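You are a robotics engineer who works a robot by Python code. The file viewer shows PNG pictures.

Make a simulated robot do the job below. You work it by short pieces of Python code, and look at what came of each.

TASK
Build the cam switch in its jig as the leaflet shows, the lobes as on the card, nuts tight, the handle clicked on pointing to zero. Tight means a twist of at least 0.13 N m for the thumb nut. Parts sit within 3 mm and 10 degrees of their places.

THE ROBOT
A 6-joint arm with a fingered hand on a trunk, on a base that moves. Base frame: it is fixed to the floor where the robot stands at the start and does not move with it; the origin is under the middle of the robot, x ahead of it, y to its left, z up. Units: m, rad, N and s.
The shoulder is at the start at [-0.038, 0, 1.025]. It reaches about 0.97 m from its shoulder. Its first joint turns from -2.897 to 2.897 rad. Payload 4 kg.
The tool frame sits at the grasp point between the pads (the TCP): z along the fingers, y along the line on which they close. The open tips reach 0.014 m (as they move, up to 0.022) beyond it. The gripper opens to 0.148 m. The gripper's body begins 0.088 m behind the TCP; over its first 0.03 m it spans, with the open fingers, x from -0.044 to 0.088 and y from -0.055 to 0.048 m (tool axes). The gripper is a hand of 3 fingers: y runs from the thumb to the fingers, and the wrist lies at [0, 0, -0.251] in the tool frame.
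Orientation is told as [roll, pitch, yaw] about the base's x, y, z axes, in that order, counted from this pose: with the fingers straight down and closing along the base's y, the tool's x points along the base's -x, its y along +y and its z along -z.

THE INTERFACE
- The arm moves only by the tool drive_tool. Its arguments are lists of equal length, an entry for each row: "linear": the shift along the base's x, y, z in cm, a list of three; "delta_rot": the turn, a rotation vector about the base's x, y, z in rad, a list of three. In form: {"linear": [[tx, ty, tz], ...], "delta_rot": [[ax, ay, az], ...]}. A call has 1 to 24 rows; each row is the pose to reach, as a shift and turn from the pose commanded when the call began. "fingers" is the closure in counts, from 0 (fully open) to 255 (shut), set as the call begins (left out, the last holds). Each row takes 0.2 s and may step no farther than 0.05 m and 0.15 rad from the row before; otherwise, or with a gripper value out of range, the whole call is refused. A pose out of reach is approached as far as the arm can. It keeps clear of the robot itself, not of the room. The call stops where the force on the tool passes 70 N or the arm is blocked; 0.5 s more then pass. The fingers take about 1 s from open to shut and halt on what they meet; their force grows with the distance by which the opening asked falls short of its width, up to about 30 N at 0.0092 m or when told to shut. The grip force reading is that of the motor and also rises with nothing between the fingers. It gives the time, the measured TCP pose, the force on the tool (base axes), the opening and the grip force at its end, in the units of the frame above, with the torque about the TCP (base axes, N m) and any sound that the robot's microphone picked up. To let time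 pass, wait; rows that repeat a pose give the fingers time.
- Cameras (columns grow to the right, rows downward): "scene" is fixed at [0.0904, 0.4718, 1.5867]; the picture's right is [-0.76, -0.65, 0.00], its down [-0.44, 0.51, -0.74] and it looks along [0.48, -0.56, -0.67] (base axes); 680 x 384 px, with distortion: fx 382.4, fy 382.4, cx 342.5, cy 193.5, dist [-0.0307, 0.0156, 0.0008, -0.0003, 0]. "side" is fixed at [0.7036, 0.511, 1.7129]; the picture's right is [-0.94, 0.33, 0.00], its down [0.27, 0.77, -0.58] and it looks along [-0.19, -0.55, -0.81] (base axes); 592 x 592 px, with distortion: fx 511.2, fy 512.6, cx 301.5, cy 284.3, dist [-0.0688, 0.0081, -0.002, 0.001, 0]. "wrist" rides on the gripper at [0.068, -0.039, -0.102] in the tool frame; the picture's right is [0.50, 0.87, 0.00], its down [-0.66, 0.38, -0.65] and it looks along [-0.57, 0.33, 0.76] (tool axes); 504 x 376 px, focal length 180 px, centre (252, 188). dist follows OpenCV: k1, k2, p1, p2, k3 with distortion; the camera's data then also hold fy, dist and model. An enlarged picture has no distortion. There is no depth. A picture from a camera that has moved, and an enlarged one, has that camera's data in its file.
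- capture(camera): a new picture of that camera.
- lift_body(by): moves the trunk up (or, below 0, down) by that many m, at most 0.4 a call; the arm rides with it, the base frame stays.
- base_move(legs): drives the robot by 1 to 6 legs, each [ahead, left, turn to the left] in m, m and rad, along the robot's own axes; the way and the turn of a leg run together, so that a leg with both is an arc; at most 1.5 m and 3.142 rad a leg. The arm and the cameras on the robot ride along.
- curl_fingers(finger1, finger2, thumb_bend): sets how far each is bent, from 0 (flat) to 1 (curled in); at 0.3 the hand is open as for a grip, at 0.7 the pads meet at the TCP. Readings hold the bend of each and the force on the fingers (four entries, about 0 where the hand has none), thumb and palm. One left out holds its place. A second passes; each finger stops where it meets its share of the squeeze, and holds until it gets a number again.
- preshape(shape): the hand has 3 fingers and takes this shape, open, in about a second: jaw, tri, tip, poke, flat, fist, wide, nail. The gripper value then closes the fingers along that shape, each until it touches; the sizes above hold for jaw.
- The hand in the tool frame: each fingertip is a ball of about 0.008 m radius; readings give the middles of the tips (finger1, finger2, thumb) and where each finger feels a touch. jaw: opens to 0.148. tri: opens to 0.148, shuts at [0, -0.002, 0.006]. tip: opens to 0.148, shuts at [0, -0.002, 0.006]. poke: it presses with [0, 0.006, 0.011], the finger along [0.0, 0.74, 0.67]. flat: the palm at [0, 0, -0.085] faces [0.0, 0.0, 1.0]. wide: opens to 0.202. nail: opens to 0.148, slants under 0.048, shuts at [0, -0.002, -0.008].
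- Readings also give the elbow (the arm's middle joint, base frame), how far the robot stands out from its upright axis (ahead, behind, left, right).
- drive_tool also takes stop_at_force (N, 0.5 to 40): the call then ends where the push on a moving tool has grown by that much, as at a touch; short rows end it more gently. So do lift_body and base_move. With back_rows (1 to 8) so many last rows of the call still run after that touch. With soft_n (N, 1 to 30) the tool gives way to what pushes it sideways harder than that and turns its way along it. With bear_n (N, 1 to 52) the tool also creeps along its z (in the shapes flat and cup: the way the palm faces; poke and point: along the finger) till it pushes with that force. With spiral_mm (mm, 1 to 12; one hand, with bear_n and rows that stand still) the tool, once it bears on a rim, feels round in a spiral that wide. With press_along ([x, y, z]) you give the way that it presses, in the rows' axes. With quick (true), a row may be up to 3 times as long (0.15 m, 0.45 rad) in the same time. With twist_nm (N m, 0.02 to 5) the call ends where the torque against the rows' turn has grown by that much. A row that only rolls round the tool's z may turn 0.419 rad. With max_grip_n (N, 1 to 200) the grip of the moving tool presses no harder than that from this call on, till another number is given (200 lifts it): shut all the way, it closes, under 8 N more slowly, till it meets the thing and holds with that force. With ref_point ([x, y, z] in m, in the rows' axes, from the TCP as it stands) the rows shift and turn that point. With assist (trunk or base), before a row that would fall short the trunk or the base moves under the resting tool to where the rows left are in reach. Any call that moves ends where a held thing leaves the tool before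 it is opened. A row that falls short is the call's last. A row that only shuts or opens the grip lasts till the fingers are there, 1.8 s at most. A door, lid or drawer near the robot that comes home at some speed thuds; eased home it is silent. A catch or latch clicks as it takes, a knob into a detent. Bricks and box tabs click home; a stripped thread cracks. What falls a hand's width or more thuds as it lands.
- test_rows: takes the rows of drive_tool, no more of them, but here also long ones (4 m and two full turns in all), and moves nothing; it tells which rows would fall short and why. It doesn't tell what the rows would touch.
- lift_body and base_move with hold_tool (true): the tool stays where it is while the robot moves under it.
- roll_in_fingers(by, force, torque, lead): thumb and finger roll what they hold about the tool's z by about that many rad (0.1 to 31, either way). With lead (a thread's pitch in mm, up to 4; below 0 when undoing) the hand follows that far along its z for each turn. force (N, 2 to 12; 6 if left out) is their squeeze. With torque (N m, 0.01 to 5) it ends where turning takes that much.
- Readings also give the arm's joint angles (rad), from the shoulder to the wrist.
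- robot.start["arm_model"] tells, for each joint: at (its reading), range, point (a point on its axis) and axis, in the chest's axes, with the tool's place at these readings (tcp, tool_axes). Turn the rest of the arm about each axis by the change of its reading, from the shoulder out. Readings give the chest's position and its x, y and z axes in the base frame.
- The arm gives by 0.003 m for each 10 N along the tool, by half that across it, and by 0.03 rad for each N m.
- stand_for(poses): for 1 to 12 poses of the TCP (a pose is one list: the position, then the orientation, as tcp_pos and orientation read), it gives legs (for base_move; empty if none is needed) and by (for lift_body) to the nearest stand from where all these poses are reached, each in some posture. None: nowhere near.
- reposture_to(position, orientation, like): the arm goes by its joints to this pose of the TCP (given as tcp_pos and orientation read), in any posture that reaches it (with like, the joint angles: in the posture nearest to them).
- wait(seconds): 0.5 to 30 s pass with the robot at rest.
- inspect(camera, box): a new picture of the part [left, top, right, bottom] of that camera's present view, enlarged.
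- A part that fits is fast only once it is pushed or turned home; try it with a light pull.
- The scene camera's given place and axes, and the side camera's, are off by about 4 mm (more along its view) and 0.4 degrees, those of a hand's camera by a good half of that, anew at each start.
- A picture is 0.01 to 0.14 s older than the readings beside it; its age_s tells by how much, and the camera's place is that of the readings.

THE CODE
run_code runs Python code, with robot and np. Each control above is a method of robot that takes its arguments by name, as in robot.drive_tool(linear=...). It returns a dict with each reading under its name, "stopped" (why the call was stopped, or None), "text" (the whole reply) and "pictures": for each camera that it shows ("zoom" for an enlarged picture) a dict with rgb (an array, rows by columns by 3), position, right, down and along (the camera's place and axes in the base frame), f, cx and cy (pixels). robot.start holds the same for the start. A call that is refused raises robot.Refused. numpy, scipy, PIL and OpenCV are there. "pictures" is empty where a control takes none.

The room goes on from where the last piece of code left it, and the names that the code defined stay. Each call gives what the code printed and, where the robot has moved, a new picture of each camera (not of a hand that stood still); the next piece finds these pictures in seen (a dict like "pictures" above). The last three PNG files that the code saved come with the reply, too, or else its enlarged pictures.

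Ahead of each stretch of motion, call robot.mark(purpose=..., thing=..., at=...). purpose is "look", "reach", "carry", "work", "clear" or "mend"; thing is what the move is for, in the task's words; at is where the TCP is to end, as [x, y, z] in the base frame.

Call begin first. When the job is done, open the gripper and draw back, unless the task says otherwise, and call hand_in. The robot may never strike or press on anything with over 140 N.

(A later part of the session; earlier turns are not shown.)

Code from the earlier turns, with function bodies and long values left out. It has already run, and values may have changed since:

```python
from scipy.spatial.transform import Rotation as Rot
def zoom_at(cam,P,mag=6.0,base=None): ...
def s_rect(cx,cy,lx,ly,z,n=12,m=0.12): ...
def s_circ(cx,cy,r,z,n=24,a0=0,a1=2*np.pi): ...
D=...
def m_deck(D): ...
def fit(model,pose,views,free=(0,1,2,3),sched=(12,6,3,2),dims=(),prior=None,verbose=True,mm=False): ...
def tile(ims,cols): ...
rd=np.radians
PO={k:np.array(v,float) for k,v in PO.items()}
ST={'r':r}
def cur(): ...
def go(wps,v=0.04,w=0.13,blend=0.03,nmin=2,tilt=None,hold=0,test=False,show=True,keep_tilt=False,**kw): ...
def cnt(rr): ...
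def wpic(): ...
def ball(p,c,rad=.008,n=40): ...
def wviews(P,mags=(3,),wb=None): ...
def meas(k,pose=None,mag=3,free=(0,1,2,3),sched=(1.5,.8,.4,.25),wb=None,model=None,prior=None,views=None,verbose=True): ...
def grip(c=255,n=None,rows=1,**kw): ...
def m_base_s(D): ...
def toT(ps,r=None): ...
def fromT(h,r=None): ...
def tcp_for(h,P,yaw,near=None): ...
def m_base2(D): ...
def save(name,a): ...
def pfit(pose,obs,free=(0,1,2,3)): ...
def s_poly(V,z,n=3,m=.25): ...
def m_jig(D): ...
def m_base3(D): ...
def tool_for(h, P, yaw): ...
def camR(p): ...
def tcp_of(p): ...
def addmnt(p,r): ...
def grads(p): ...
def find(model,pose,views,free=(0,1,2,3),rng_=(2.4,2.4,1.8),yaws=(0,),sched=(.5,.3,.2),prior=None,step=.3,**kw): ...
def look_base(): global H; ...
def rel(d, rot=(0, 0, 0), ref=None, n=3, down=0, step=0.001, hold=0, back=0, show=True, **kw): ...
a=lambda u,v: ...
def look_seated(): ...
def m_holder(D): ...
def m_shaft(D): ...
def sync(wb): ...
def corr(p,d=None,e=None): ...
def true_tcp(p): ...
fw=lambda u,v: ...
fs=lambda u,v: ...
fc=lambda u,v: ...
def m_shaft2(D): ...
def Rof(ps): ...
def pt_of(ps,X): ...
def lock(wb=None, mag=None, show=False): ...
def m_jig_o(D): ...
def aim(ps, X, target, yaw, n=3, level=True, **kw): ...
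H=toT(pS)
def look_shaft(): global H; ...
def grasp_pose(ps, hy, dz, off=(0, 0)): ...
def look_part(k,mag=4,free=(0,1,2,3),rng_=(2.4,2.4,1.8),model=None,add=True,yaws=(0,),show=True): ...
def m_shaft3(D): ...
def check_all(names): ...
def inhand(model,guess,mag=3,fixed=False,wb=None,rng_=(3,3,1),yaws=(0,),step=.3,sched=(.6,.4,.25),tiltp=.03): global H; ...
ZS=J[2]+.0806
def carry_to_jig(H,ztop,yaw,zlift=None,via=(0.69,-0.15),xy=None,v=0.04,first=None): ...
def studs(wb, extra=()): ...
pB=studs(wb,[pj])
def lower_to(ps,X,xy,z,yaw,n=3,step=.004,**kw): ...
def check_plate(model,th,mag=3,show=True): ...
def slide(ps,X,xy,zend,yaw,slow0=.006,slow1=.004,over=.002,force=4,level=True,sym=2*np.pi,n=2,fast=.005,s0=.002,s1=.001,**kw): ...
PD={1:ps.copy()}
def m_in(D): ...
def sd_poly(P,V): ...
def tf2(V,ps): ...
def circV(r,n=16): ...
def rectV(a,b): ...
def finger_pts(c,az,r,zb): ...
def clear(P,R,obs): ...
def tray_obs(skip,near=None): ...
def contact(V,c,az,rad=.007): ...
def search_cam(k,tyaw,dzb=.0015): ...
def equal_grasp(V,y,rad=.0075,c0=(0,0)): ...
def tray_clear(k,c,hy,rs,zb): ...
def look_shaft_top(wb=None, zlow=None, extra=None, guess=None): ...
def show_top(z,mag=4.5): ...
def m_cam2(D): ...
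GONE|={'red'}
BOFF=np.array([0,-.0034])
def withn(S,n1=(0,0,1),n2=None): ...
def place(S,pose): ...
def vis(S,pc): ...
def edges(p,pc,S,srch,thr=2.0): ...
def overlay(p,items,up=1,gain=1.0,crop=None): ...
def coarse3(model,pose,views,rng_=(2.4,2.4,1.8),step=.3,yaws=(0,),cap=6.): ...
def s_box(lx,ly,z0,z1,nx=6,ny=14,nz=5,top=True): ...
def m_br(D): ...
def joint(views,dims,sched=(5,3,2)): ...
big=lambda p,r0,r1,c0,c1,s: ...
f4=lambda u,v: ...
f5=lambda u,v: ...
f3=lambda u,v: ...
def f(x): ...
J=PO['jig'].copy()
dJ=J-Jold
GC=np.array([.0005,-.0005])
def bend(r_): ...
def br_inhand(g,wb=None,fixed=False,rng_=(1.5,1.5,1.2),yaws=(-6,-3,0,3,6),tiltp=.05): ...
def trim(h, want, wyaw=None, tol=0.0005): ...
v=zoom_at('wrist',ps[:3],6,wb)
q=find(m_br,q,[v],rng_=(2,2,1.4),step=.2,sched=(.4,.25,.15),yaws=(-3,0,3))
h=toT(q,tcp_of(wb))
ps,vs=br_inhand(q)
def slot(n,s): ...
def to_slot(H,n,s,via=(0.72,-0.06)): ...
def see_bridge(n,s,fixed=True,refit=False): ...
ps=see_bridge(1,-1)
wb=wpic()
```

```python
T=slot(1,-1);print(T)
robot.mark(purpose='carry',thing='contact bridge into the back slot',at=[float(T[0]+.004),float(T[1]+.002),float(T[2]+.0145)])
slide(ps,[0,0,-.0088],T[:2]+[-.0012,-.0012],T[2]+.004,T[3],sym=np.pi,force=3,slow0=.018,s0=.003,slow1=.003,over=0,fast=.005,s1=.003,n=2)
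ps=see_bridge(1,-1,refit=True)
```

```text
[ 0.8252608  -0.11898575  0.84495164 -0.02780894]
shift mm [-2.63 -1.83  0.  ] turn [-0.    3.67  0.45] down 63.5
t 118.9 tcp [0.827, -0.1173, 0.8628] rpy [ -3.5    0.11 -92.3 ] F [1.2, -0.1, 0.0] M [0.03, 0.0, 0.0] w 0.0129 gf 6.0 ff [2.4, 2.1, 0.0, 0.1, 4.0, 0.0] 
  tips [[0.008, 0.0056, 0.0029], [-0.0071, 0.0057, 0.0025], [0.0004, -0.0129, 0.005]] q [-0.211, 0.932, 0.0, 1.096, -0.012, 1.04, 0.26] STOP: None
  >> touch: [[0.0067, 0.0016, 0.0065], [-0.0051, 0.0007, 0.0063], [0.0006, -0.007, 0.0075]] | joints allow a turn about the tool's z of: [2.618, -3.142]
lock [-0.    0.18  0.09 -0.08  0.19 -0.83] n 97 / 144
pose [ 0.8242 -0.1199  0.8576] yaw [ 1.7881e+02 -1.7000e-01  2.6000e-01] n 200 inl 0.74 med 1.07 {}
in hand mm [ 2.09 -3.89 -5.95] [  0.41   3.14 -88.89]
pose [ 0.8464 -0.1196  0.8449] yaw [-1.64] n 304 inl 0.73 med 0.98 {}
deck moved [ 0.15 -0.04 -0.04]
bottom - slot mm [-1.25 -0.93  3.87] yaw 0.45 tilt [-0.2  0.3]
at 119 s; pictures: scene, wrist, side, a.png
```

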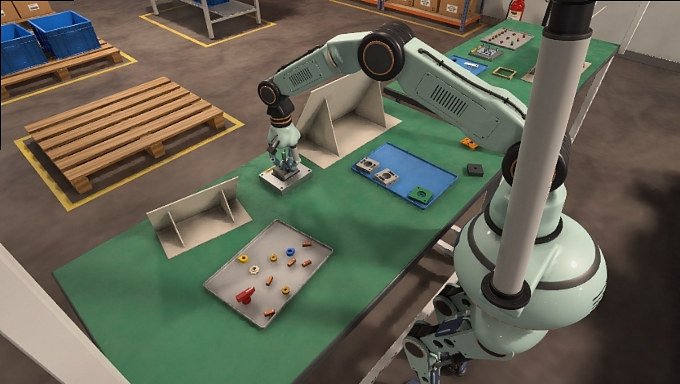

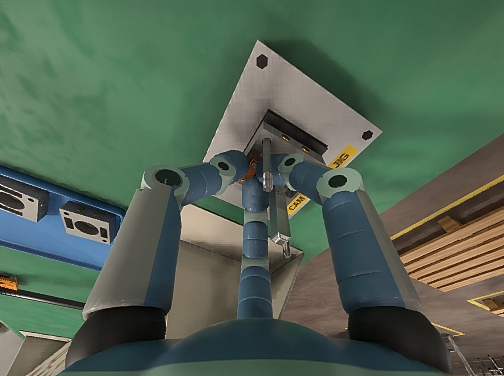

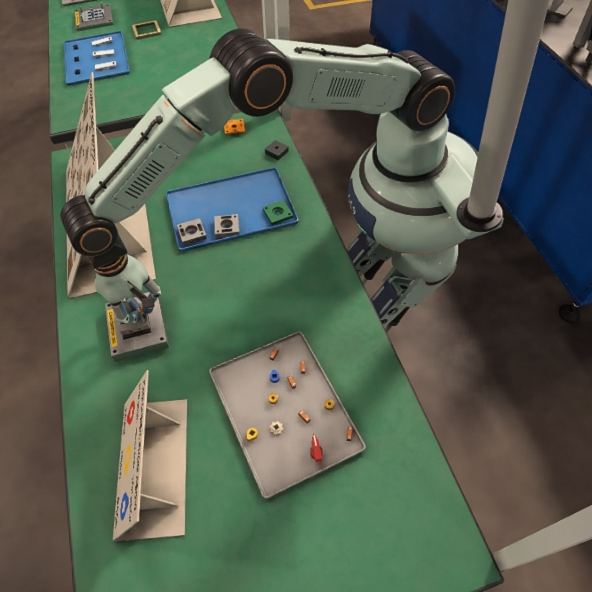

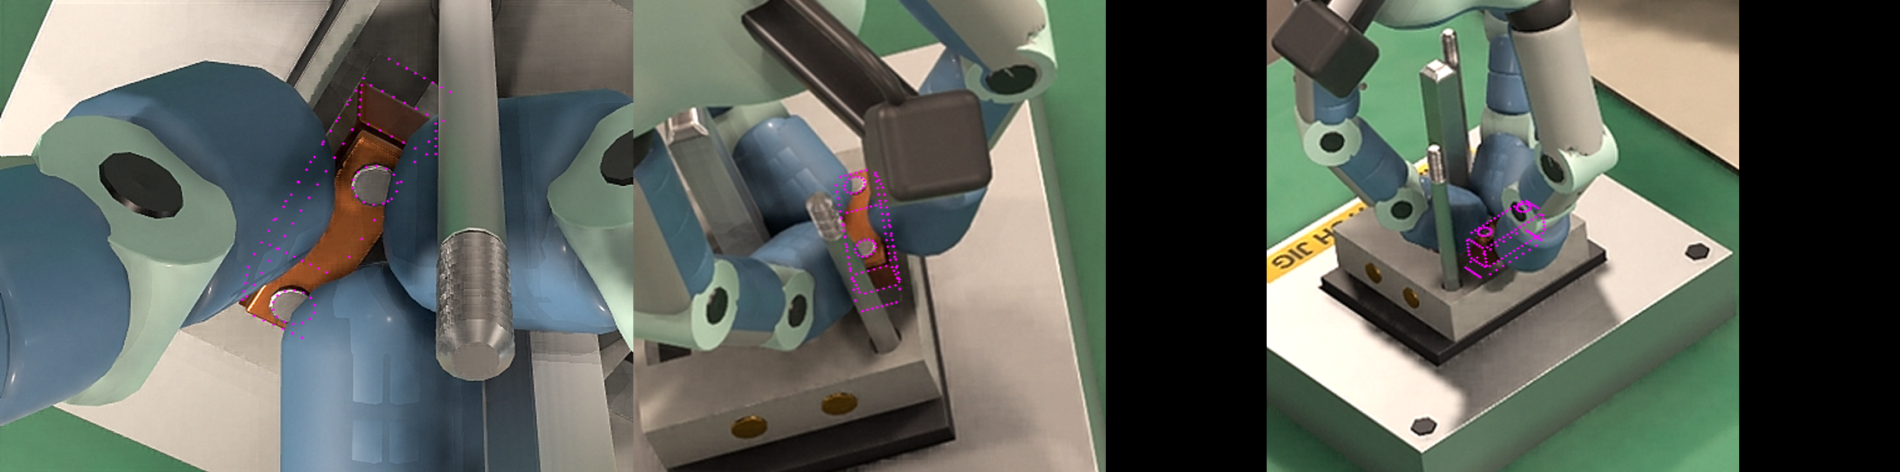

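```python
T=slot(1,-1)
slide(ps,[0,0,-.0088],T[:2],T[2]-.002,T[3],sym=np.pi,force=2.5,slow0=0,slow1=.006,over=0.001,s1=.001,n=2)
ps=see_bridge(1,-1,refit=True)
```

```text
shift mm [1.28 0.89 0.  ] turn [ 0.16 -0.27 -0.45] down 5.9
t 120.9 tcp [0.8281, -0.1168, 0.8571] rpy [ -3.61   0.11 -92.88] F [-0.4, 0.4, 0.3] M [0.03, 0.0, 0.0] w 0.0129 gf 6.2 ff [3.2, 2.3, 0.0, 0.0, 4.0, 0.1] 
  tips [[0.0078, 0.006, 0.0033], [-0.0071, 0.0057, 0.0025], [0.0004, -0.0129, 0.005]] q [-0.211, 0.944, 0.0, 1.091, -0.012, 1.035, 0.269] STOP: None
  >> touch: [[0.0061, 0.0019, 0.0087], [-0.0056, 0.0022, 0.0061], [0.0002, -0.0073, 0.0062]] | joints allow a turn about the tool's z of: [2.618, -3.142]
lock [ 0.46 -0.35  0.16 -0.14  0.17  0.65] n 96 / 144
pose [ 0.825  -0.1196  0.8512] yaw [178.18  -0.37   1.08] n 209 inl 0.67 med 1.31 {}
in hand mm [ 2.55 -3.76 -6.69] [  0.67   2.38 -88.99]
pose [ 0.846  -0.1196  0.845 ] yaw [-1.97] n 309 inl 0.7 med 1.27 {}
deck moved [-0.44 -0.03  0.09]
bottom - slot mm [-0.09 -0.71 -2.55] yaw 0.15 tilt [-0.4  1.1]
at 121 s; pictures: scene, wrist, side, a.png
```

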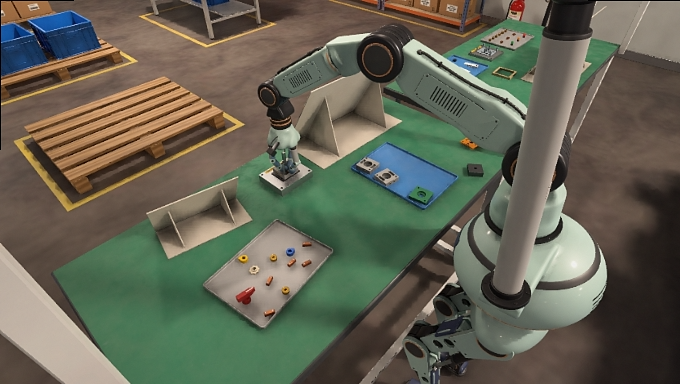

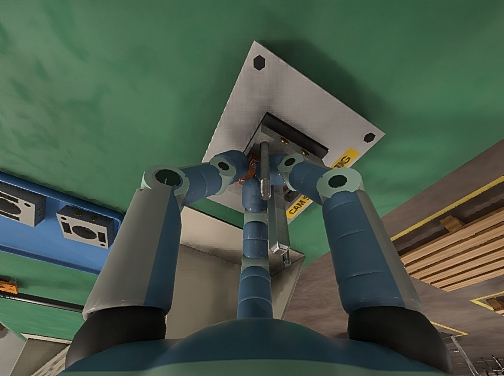

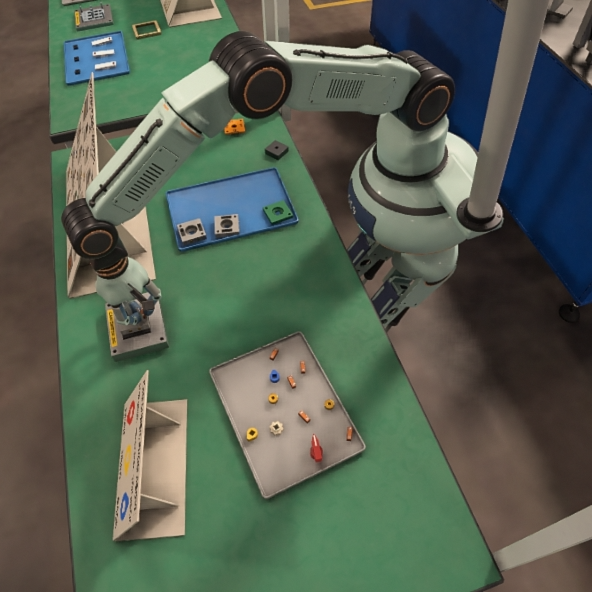

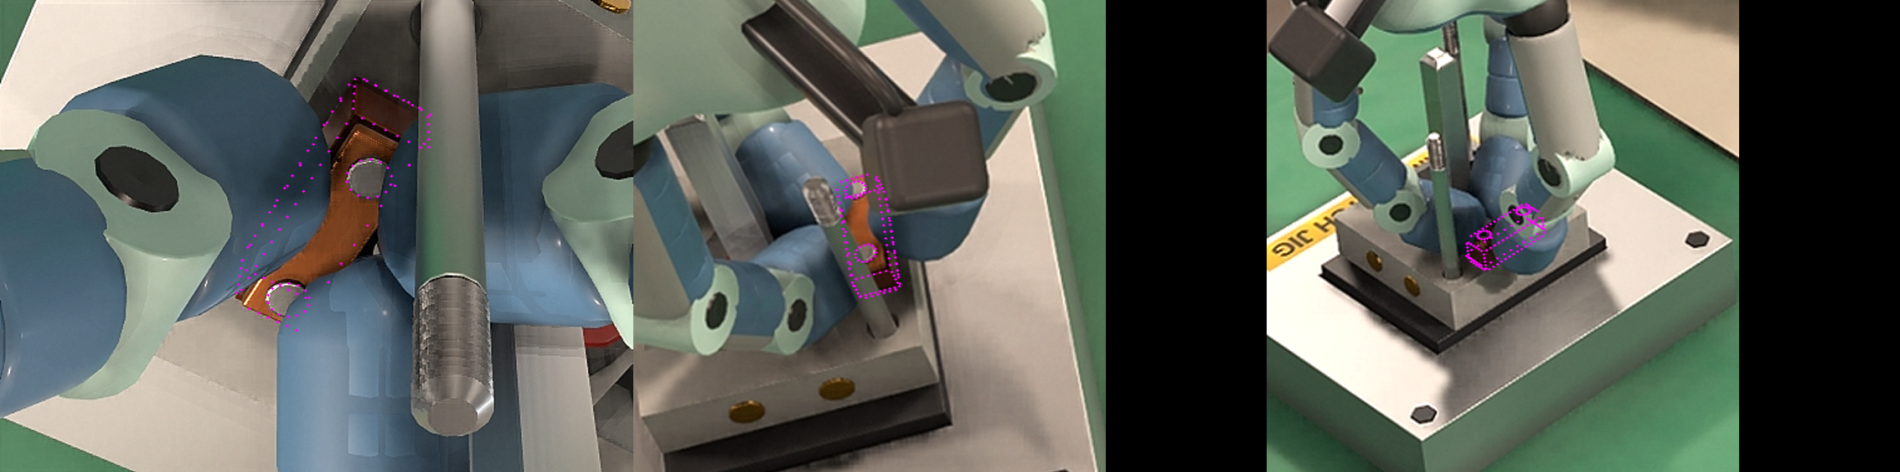

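```python
robot.mark(purpose='clear',thing='contact bridge in the back slot',at=[0.827,-0.118,0.93])
grip(cnt(0.0175))
vs=show_top(T[2],3.5)
```

```text
t 121.9 tcp [0.828, -0.117, 0.8572] rpy [ -3.32   0.11 -92.76] F [0.5, 0.2, 0.4] M [-0.02, -0.03, -0.03] w 0.0172 gf 0.0 ff [0.0, 0.4, 0.0, 0.0, 0.0, 0.0] 
  tips [[0.009, 0.0066, 0.0032], [-0.0087, 0.0066, 0.0035], [0.0002, -0.015, 0.0054]] q [-0.211, 0.944, 0.0, 1.091, -0.012, 1.035, 0.269] STOP: None
  >> mean force: [-0.03, -0.21, 0.7] | touch: [-, [-0.0078, 0.0043, 0.0119], -] | joints allow a turn about the tool's z of: [2.618, -3.142]
at 122 s; pictures: scene, wrist, side, a.png
```

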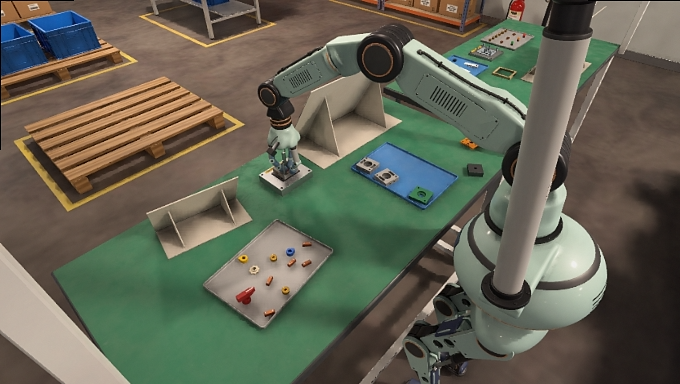

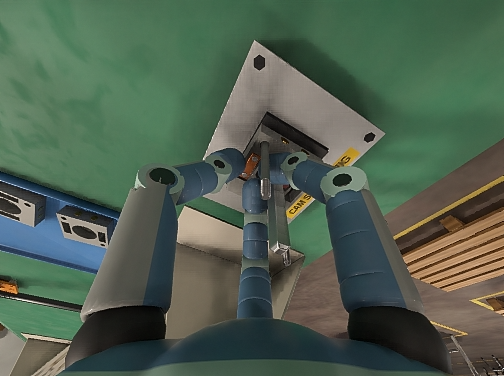

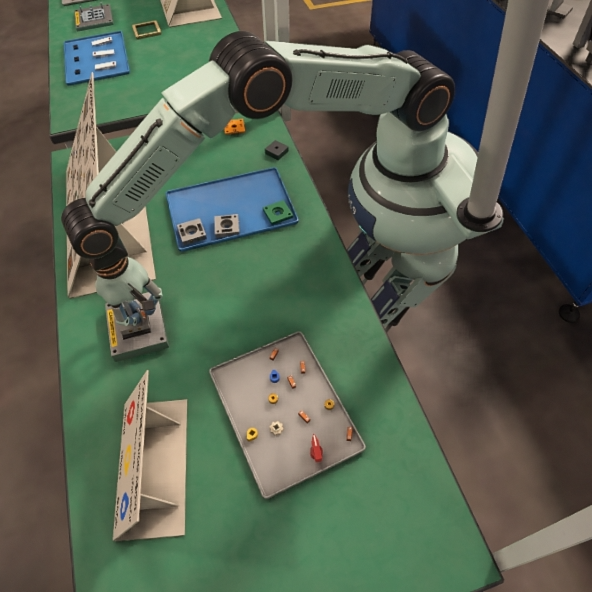

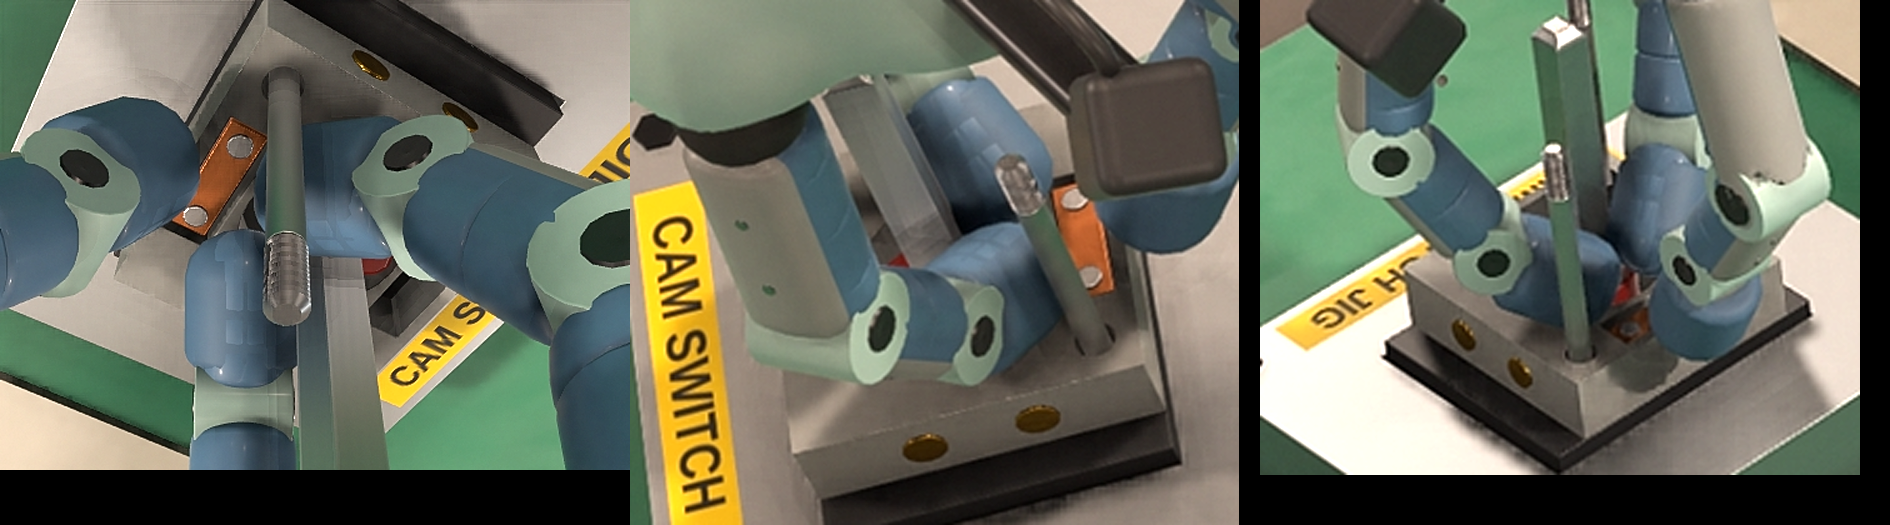

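```python
def seat_br(n,s,wb=None,fixed=True):
    wb=wb or wpic();T=slot(n,s);g=np.r_[T[:2],T[2]-.0022,T[3],0,0]
    def m(D): return np.vstack([s_circ(0,sg*D['bro'],D['brr'],D['bdz'],14) for sg in(1,-1)])
    vs=[zoom_at('wrist',g[:3],6,wb)]+([zoom_at('side',g[:3])] if fixed else [])
    p=find(m,g,vs,free=(0,1,2,3),rng_=(.9,.9,2.4),sched=(.4,.25),prior=[.001,.001,1,.03],verbose=False)
    print('bridge - seat mm',((p-g)[:3]*1e3).round(2),'yaw',np.degrees(p[3]-g[3]).round(1))
    return [overlay(v,[place(m_br(D),g)],1.5,1.5) for v in vs]
wb,pj=lock()
save('a.png',tile(seat_br(1,-1,wb),2))
GONE.add('br4')
check_all(['br5','br2','br3','br1','br6','yellow','blue','star','nut1','nut2','deckA','deckB','green'])
for hy in (113.6,-66.4):
    g=grasp_pose(PO['br5'],rd(hy),-.0003,np.array(BOFF)+GC);print(hy,g,tray_clear('br5',g[:2],rd(hy),[.0195]*3,g[2]-.006))
```

```text
lock [ 0.9  -0.3   0.35  0.04  3.31  0.7 ] n 99 / 144
bridge - seat mm [-0.25  0.21  0.99] yaw 0.6
br5 [ 0.1 -0.1] -0.1 match 0.45 | br2 [ 0.  -0.1] 0.1 match 0.45 | br3 [-0.  -0.1] -0.2 match 0.48 | br1 [-0.  -0.1] 0.0 match 0.47 | br6 [-0.  -0.2] 0.1 match 0.38 | yellow [ 0.1 -0.1] -0.3 match 0.96 | blue [-0.  0.] 0.5 match 0.93 | star [-0.  0.] -0.0 match 1.00 | nut1 [0.1 0. ] 0.0 match 0.77 | nut2 [ 0.2 -0. ] 0.0 match 0.83 | deckA [ 0.  -0.1] -0.1 match 1.00 | deckB [-0.1  0.1] -0.0 match 0.99 | green [-0.1  0.1] 0.0 match 0.99 | 
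113.6 [0.58133279 0.17667764 0.8201     1.98269403] [(np.float64(18.9), 'br3'), (np.float64(13.8), 'nut2'), (np.float64(10.3), 'star')]
-66.4 [ 0.58808007  0.18071673  0.8201     -1.15889862] [(np.float64(-5.9), 'handle'), (np.float64(12.3), 'star'), (np.float64(8.2), 'nut2')]
at 122 s; pictures: a.png
```

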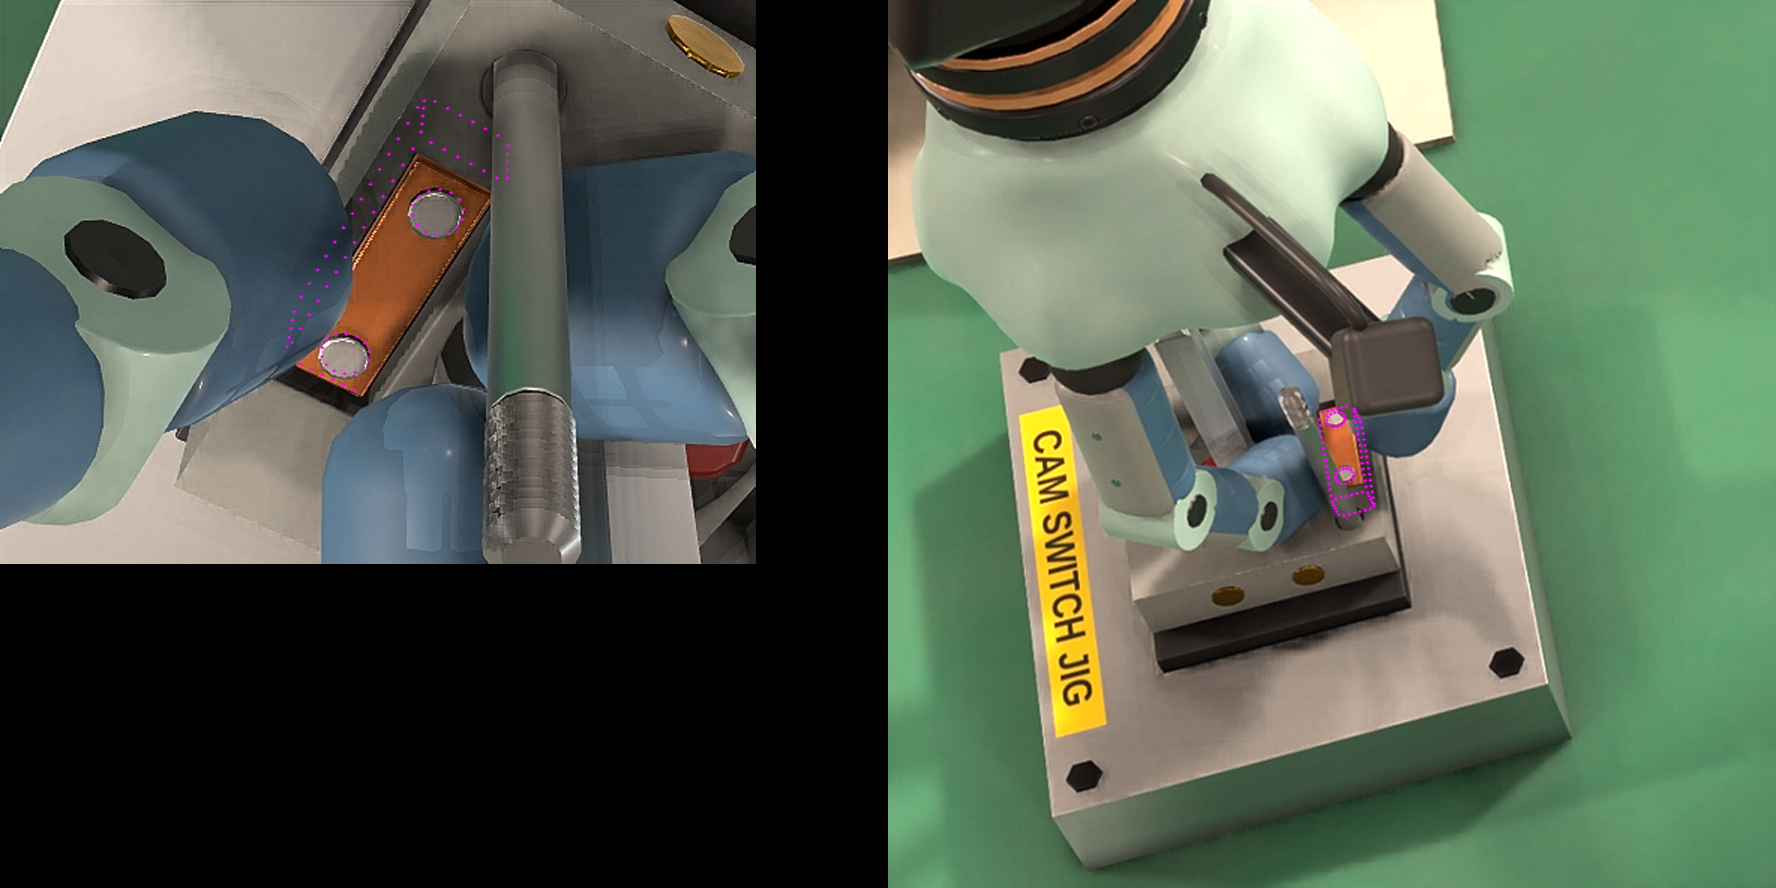

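```python
BO=np.array(BOFF)+GC
def leave(z=.93,dxy=(0,0),v=.02):
    p,o=cur();return go([[p[0]+dxy[0],p[1]+dxy[1],p[2]+.006,o[2]],[p[0]+dxy[0],p[1]+dxy[1],z,o[2]]],v=v,blend=.004,keep_tilt=True,show=False)
def to_part(k,hy,g,r_,up=.016,via=(0.72,-0.04),z1=.93,dxy=(0,0),name='contact bridge',frac=.45):
    # straight up out of the stack, then on to hover over the part
    p,o=cur();robot.mark(purpose='reach',thing=name,at=[float(x) for x in g[:3]])
    x0,y0=p[0]+dxy[0],p[1]+dxy[1]
    r=go([[x0,y0,p[2]+.005,o[2]],[x0,y0,z1-.003,o[2]]],v=.025,blend=.004,keep_tilt=True,show=False)
    if r['stopped']: print(r['text']);return r
    return go([[x0-.01,y0,z1+.012,o[2]],[via[0],via[1],z1+.01,o[2]+(hy-o[2])*frac],[g[0],g[1],g[2]+up+.03,hy],[g[0],g[1],g[2]+up,hy]],v=.045,w=.145,blend=[.01,.1,.025],fingers=cnt(r_))
hy=rd(113.6);g=grasp_pose(PO['br5'],hy,-.0003,BO)
to_part('br5',hy,g,.0195,dxy=(-.0008,-.0005))
ps,v=look_part('br5',5,yaws=(-3,0,3))
```

```text
t 129.8 tcp [0.5816, 0.1758, 0.8361] rpy [  0.34   0.34 113.73] F [-0.1, -0.4, -1.5] M [0.04, -0.03, -0.02] w 0.0238 gf 0.0 ff [0.1, 0.0, 0.1, 0.1, 0.0, 0.0] 
  tips [[0.0172, 0.0099, 0.007], [-0.0165, 0.0102, 0.0059], [-0.0006, -0.0192, 0.0064]] q [-0.845, 0.831, 0.0, 1.506, -0.154, 0.731, -2.595] STOP: None
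  >> joints allow a turn about the tool's z of: [5.585, -0.349]
pose [0.5842 0.1806 0.8123] yaw [24.24] n 81 inl 0.77 med 0.86 {}
br5 seen - stored mm [-0.54  1.89 -1.5 ] tcp(pic) [0.582  0.175  0.8348]
at 130 s; pictures: scene, wrist, side, a.png
```

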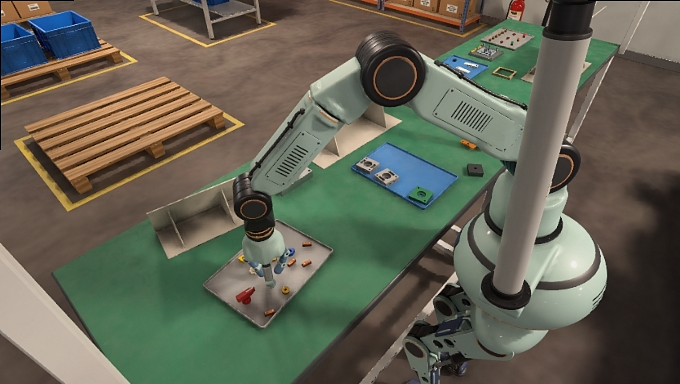

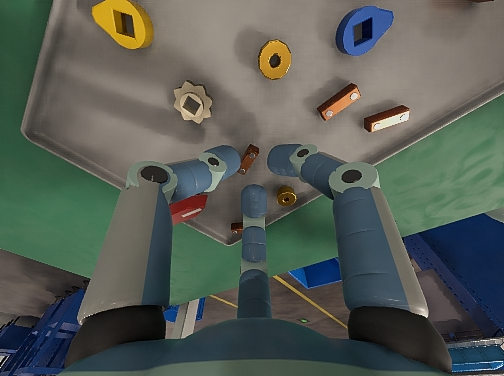

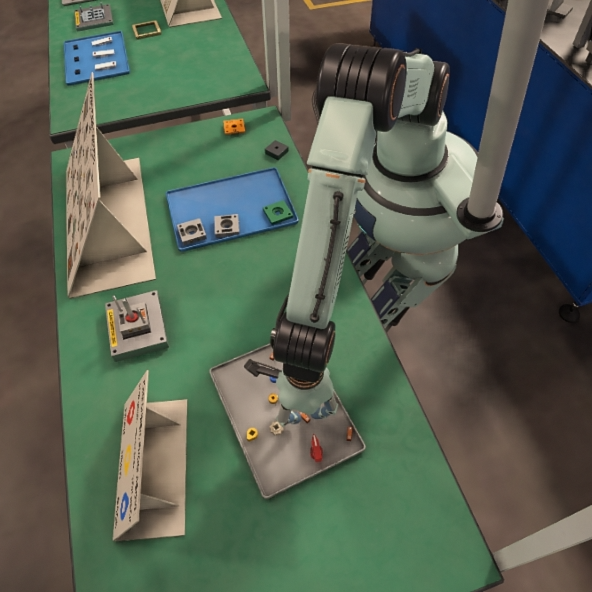

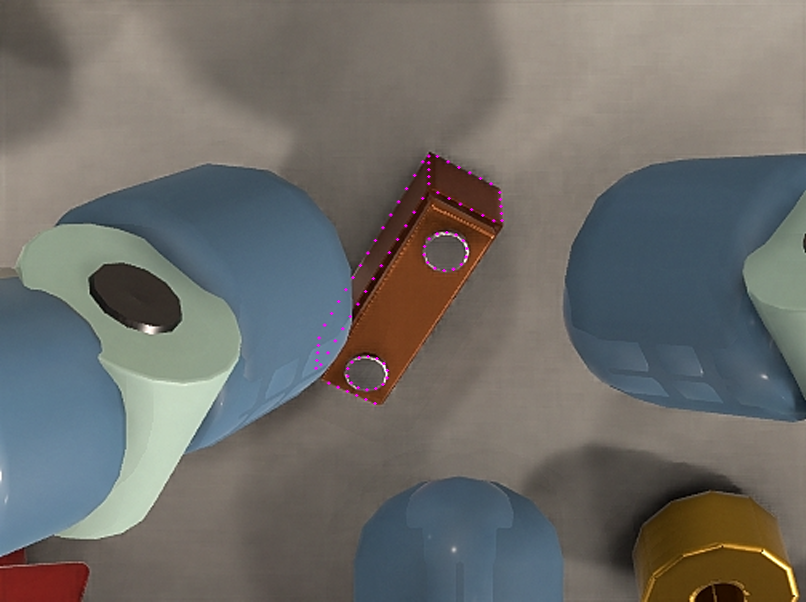

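```python
def down_on(ps,hy,dz,off,v=.008):
    g=grasp_pose(ps,hy,dz,off);p,o=cur()
    return go([[g[0],g[1],p[2]-(p[2]-g[2])*.45,hy],g],v=v,blend=.003,hold=1)
hy=ps[3]+np.pi/2
down_on(ps,hy,-.0003,BO)
wb=wpic();sync(wb)
p2,vs=br_inhand(ps,wb)
save('a.png',overlay(vs[0],[place(m_br(D),p2)],1.6,1.3));print(BO,GC)
```

```text
t 130.9 tcp [0.5787, 0.179, 0.8192] rpy [-6.0000e-02 -3.4000e-01  1.1419e+02] F [0.2, 0.0, 0.7] M [0.03, 0.02, 0.01] w 0.0238 gf 0.0 ff [0.1, 0.0, 0.0, 0.1, 0.1, 0.0] 
  tips [[0.0172, 0.0099, 0.007], [-0.0165, 0.0102, 0.0059], [-0.0006, -0.0192, 0.0064]] q [-0.845, 0.86, 0.0, 1.503, -0.148, 0.693, -2.606] STOP: None
  >> joints allow a turn about the tool's z of: [5.585, -0.349]
pose [0.5841 0.1785 0.814 ] yaw [23.36 -0.46  0.73] n 89 inl 0.87 med 0.8 {}
in hand mm [-0.22 -4.17 -5.55] [ -0.42   0.72 -90.74]
[ 0.0005 -0.0039] [ 0.0005 -0.0005]
at 131 s; pictures: scene, wrist, side, a.png
```

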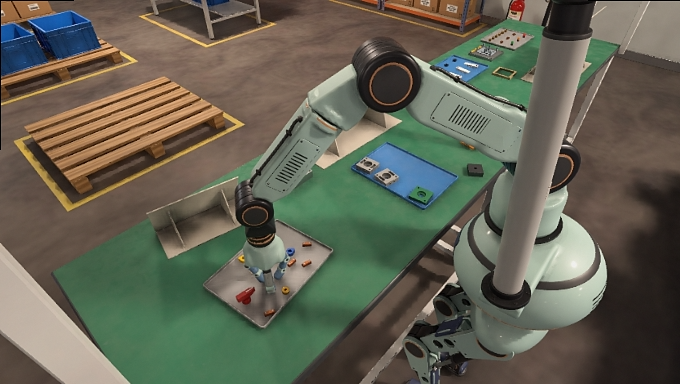

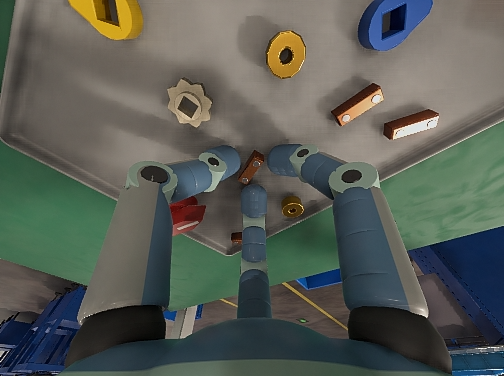

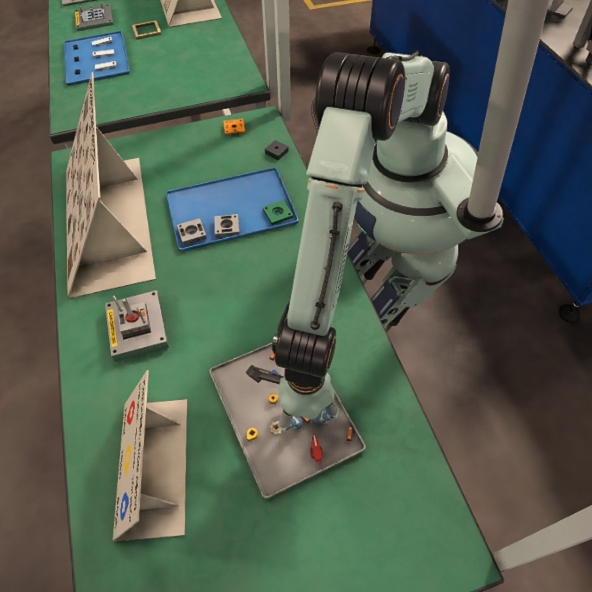

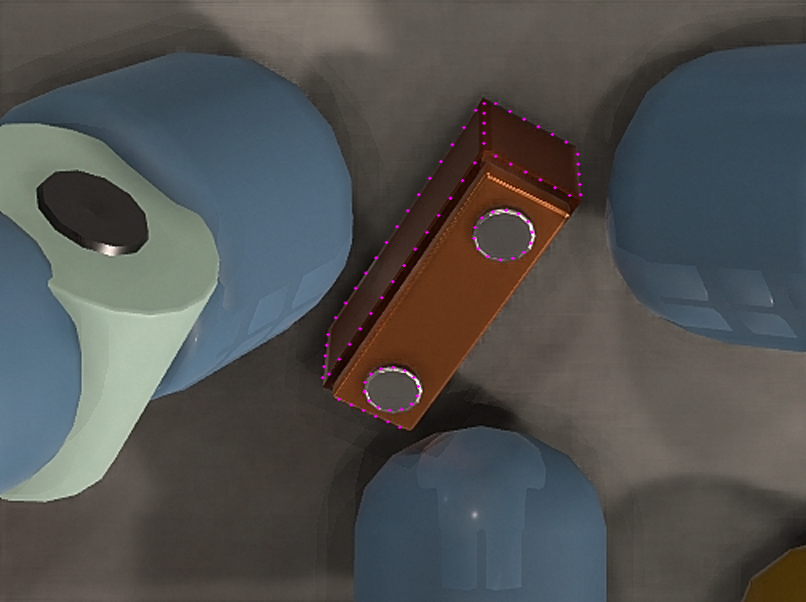

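```python
grip(cnt(0.0118),6)
wb=wpic();sync(wb)
p2,vs=br_inhand(p2,wb,yaws=(-3,0,3))
save('a.png',overlay(vs[0],[place(m_br(D),p2)],1.6,1.3))
```

```text
t 132.2 tcp [0.5787, 0.1789, 0.8193] rpy [-6.0000e-02 -3.4000e-01  1.1419e+02] F [-0.3, -0.5, 0.9] M [0.0, -0.02, 0.0] w 0.0126 gf 4.0 ff [2.2, 2.6, 0.0, 0.1, 4.7, 0.0] 
  tips [[0.0081, 0.0062, 0.0037], [-0.0084, 0.0072, 0.0043], [-0.0006, -0.0132, 0.0059]] q [-0.845, 0.86, 0.0, 1.503, -0.148, 0.693, -2.606] STOP: None
  >> mean force: [0.12, 0.09, 0.33] | touch: [[0.0077, -0.0001, 0.0064], [-0.0079, 0.0008, 0.0057], [0.0005, -0.0067, 0.0071]] | joints allow a turn about the tool's z of: [5.585, -0.349]
pose [0.584  0.1779 0.8137] yaw [26.5  -0.61  1.66] n 67 inl 0.78 med 0.83 {}
in hand mm [-0.63 -4.02 -5.93] [ -0.09   1.64 -87.6 ]
at 132 s; pictures: scene, wrist, side, a.png
```

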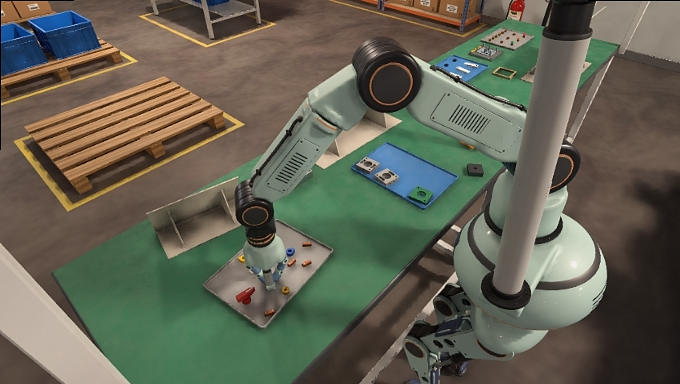

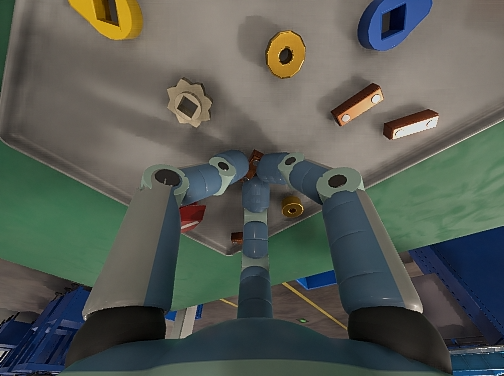

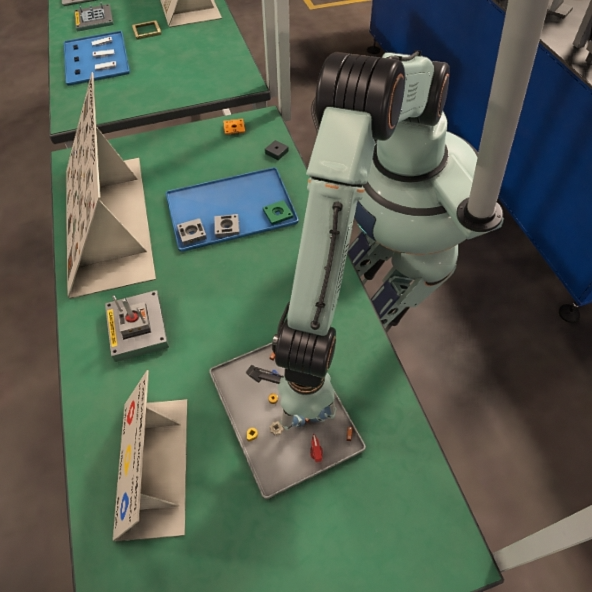

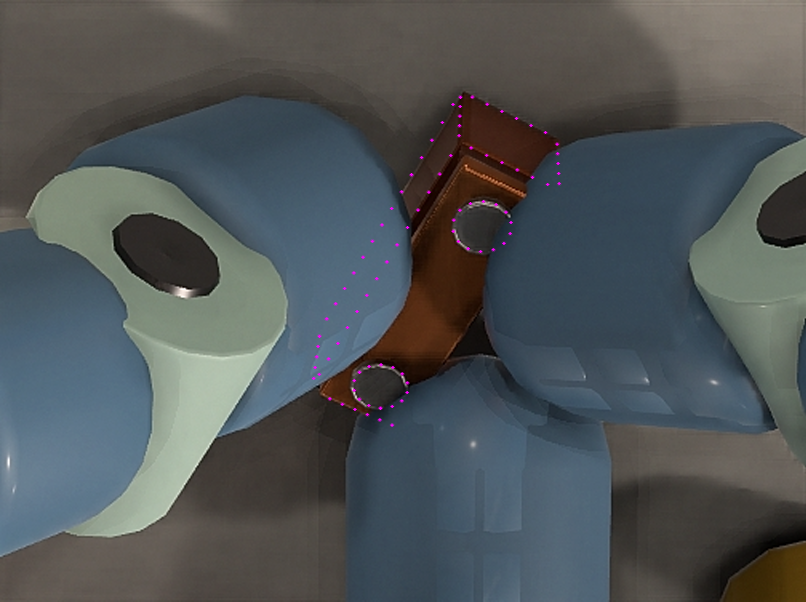

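```python
to_slot(H,1,1)
ps=see_bridge(1,1)
```

```text
t 135.6 tcp [0.8648, -0.117, 0.9265] rpy [-0.17  0.11 85.94] F [0.7, -0.7, -0.8] M [0.0, -0.02, -0.03] w 0.0112 gf 3.5 ff [1.9, 1.7, 0.0, 0.0, 3.1, 0.0] 
  tips [[0.0078, 0.0051, 0.0034], [-0.008, 0.0058, 0.0043], [-0.0006, -0.0132, 0.0059]] q [-0.208, 0.92, 0.0, 0.929, -0.033, 1.161, -2.848] STOP: None
  >> touch: [[0.0074, 0.0007, 0.0063], [-0.0072, 0.0012, 0.0067], [-0.0003, -0.0082, 0.0075]] | joints allow a turn about the tool's z of: [5.76, -0.175]
lock [-0.32 -0.57  0.41  0.04 -0.12  1.37] n 105 / 144
pose [ 0.8689 -0.1205  0.9187] yaw [-4.5  -1.27  3.82] n 178 inl 0.69 med 1.27 {}
in hand mm [-0.55 -4.33 -7.34] [ -1.32   3.86 -90.46]
bottom - slot mm [ 1.38 -0.27 64.9 ] yaw -2.53 tilt [-1.3  3.8]
at 136 s; pictures: scene, wrist, side, a.png
```

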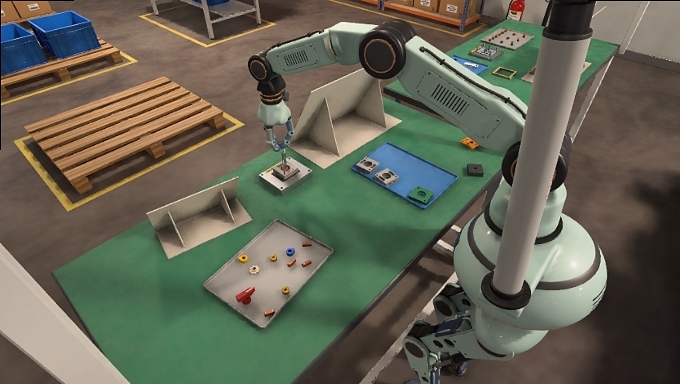

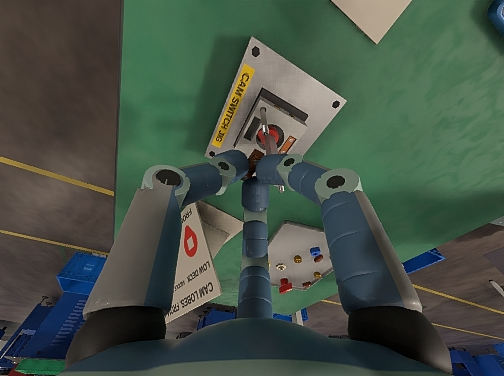

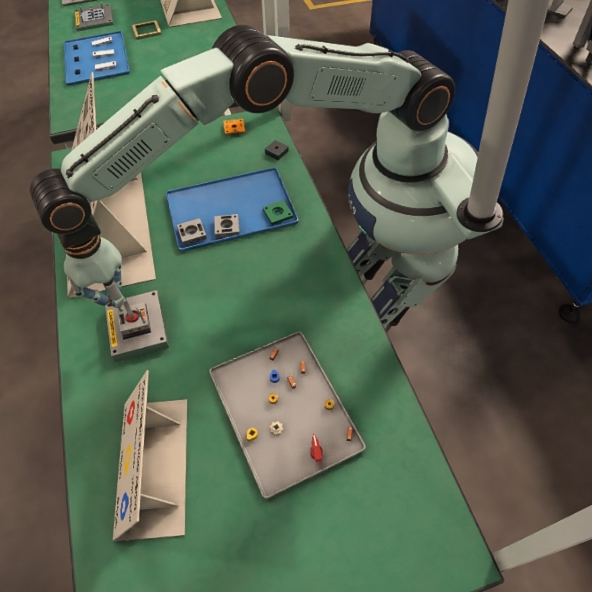

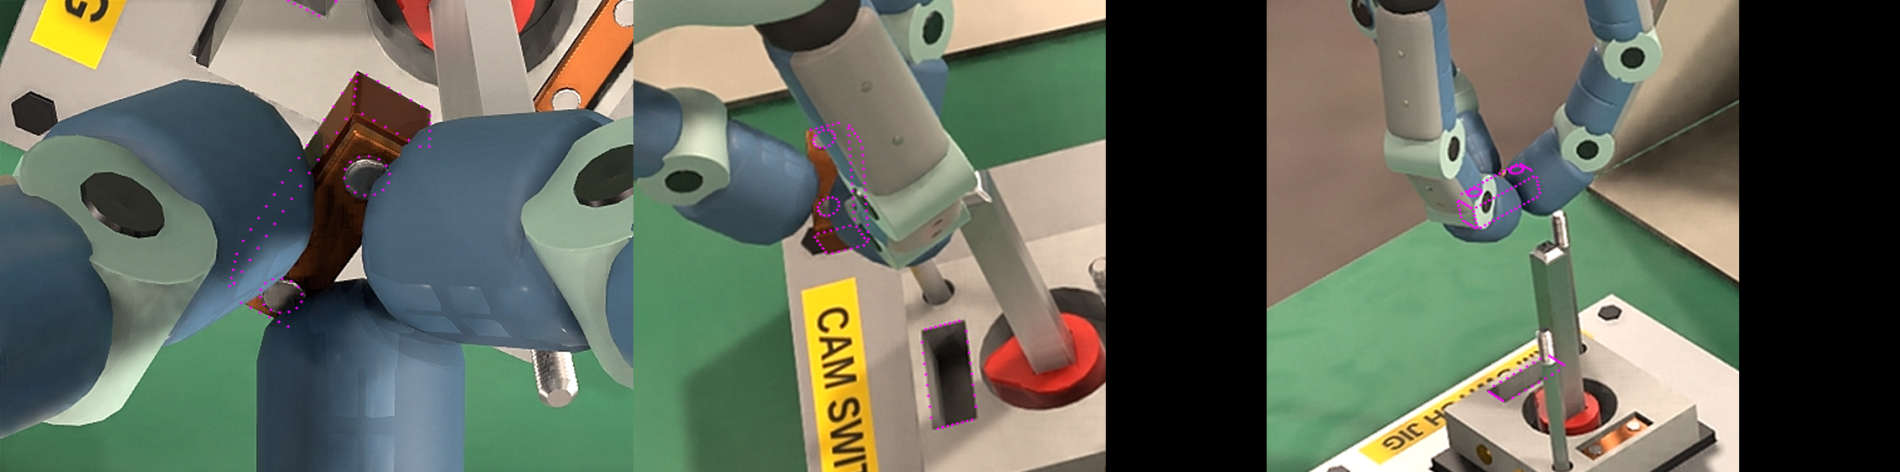

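```python
T=slot(1,1)
slide(ps,[0,0,-.0088],T[:2]+[.0008,0],T[2]+.003,T[3],sym=np.pi,force=3,slow0=.016,s0=.004,slow1=.003,over=0,fast=.005,s1=.003,n=2)
ps=see_bridge(1,1,refit=True)
```

```text
shift mm [-0.57  0.32  0.  ] turn [ 1.35 -3.79  2.53] down 61.9
t 139.3 tcp [0.8612, -0.1177, 0.8639] rpy [-3.84 -1.2  88.24] F [-0.4, 0.2, 0.8] M [0.02, 0.03, 0.03] w 0.0113 gf 4.1 ff [2.0, 1.8, 0.0, 0.1, 2.8, 0.0] 
  tips [[0.0078, 0.0051, 0.0034], [-0.008, 0.0058, 0.0043], [-0.0006, -0.0132, 0.0059]] q [-0.204, 0.937, 0.0, 1.086, -0.026, 0.918, -2.892] STOP: None
  >> touch: [[0.0059, 0.0018, 0.0055], [-0.006, 0.0009, 0.0083], [0.0005, -0.0069, 0.0069]] | joints allow a turn about the tool's z of: [5.76, 0.0]
lock [ 0.49 -1.45 -0.21  0.03 -0.11 -0.5 ] n 94 / 144
pose [ 0.866  -0.1205  0.8562] yaw [-1.9  -1.46 -1.71] n 203 inl 0.64 med 1.19 {}
in hand mm [-0.48 -4.09 -7.47] [ -2.58   2.03 -90.1 ]
pose [ 0.8459 -0.1199  0.8448] yaw [-2.] n 355 inl 0.81 med 0.8 {}
deck moved [-0.04 -0.25 -0.24]
bottom - slot mm [-0.67 -0.1   2.62] yaw 0.1 tilt [-1.5 -1.7]
at 139 s; pictures: scene, wrist, side, a.png
```

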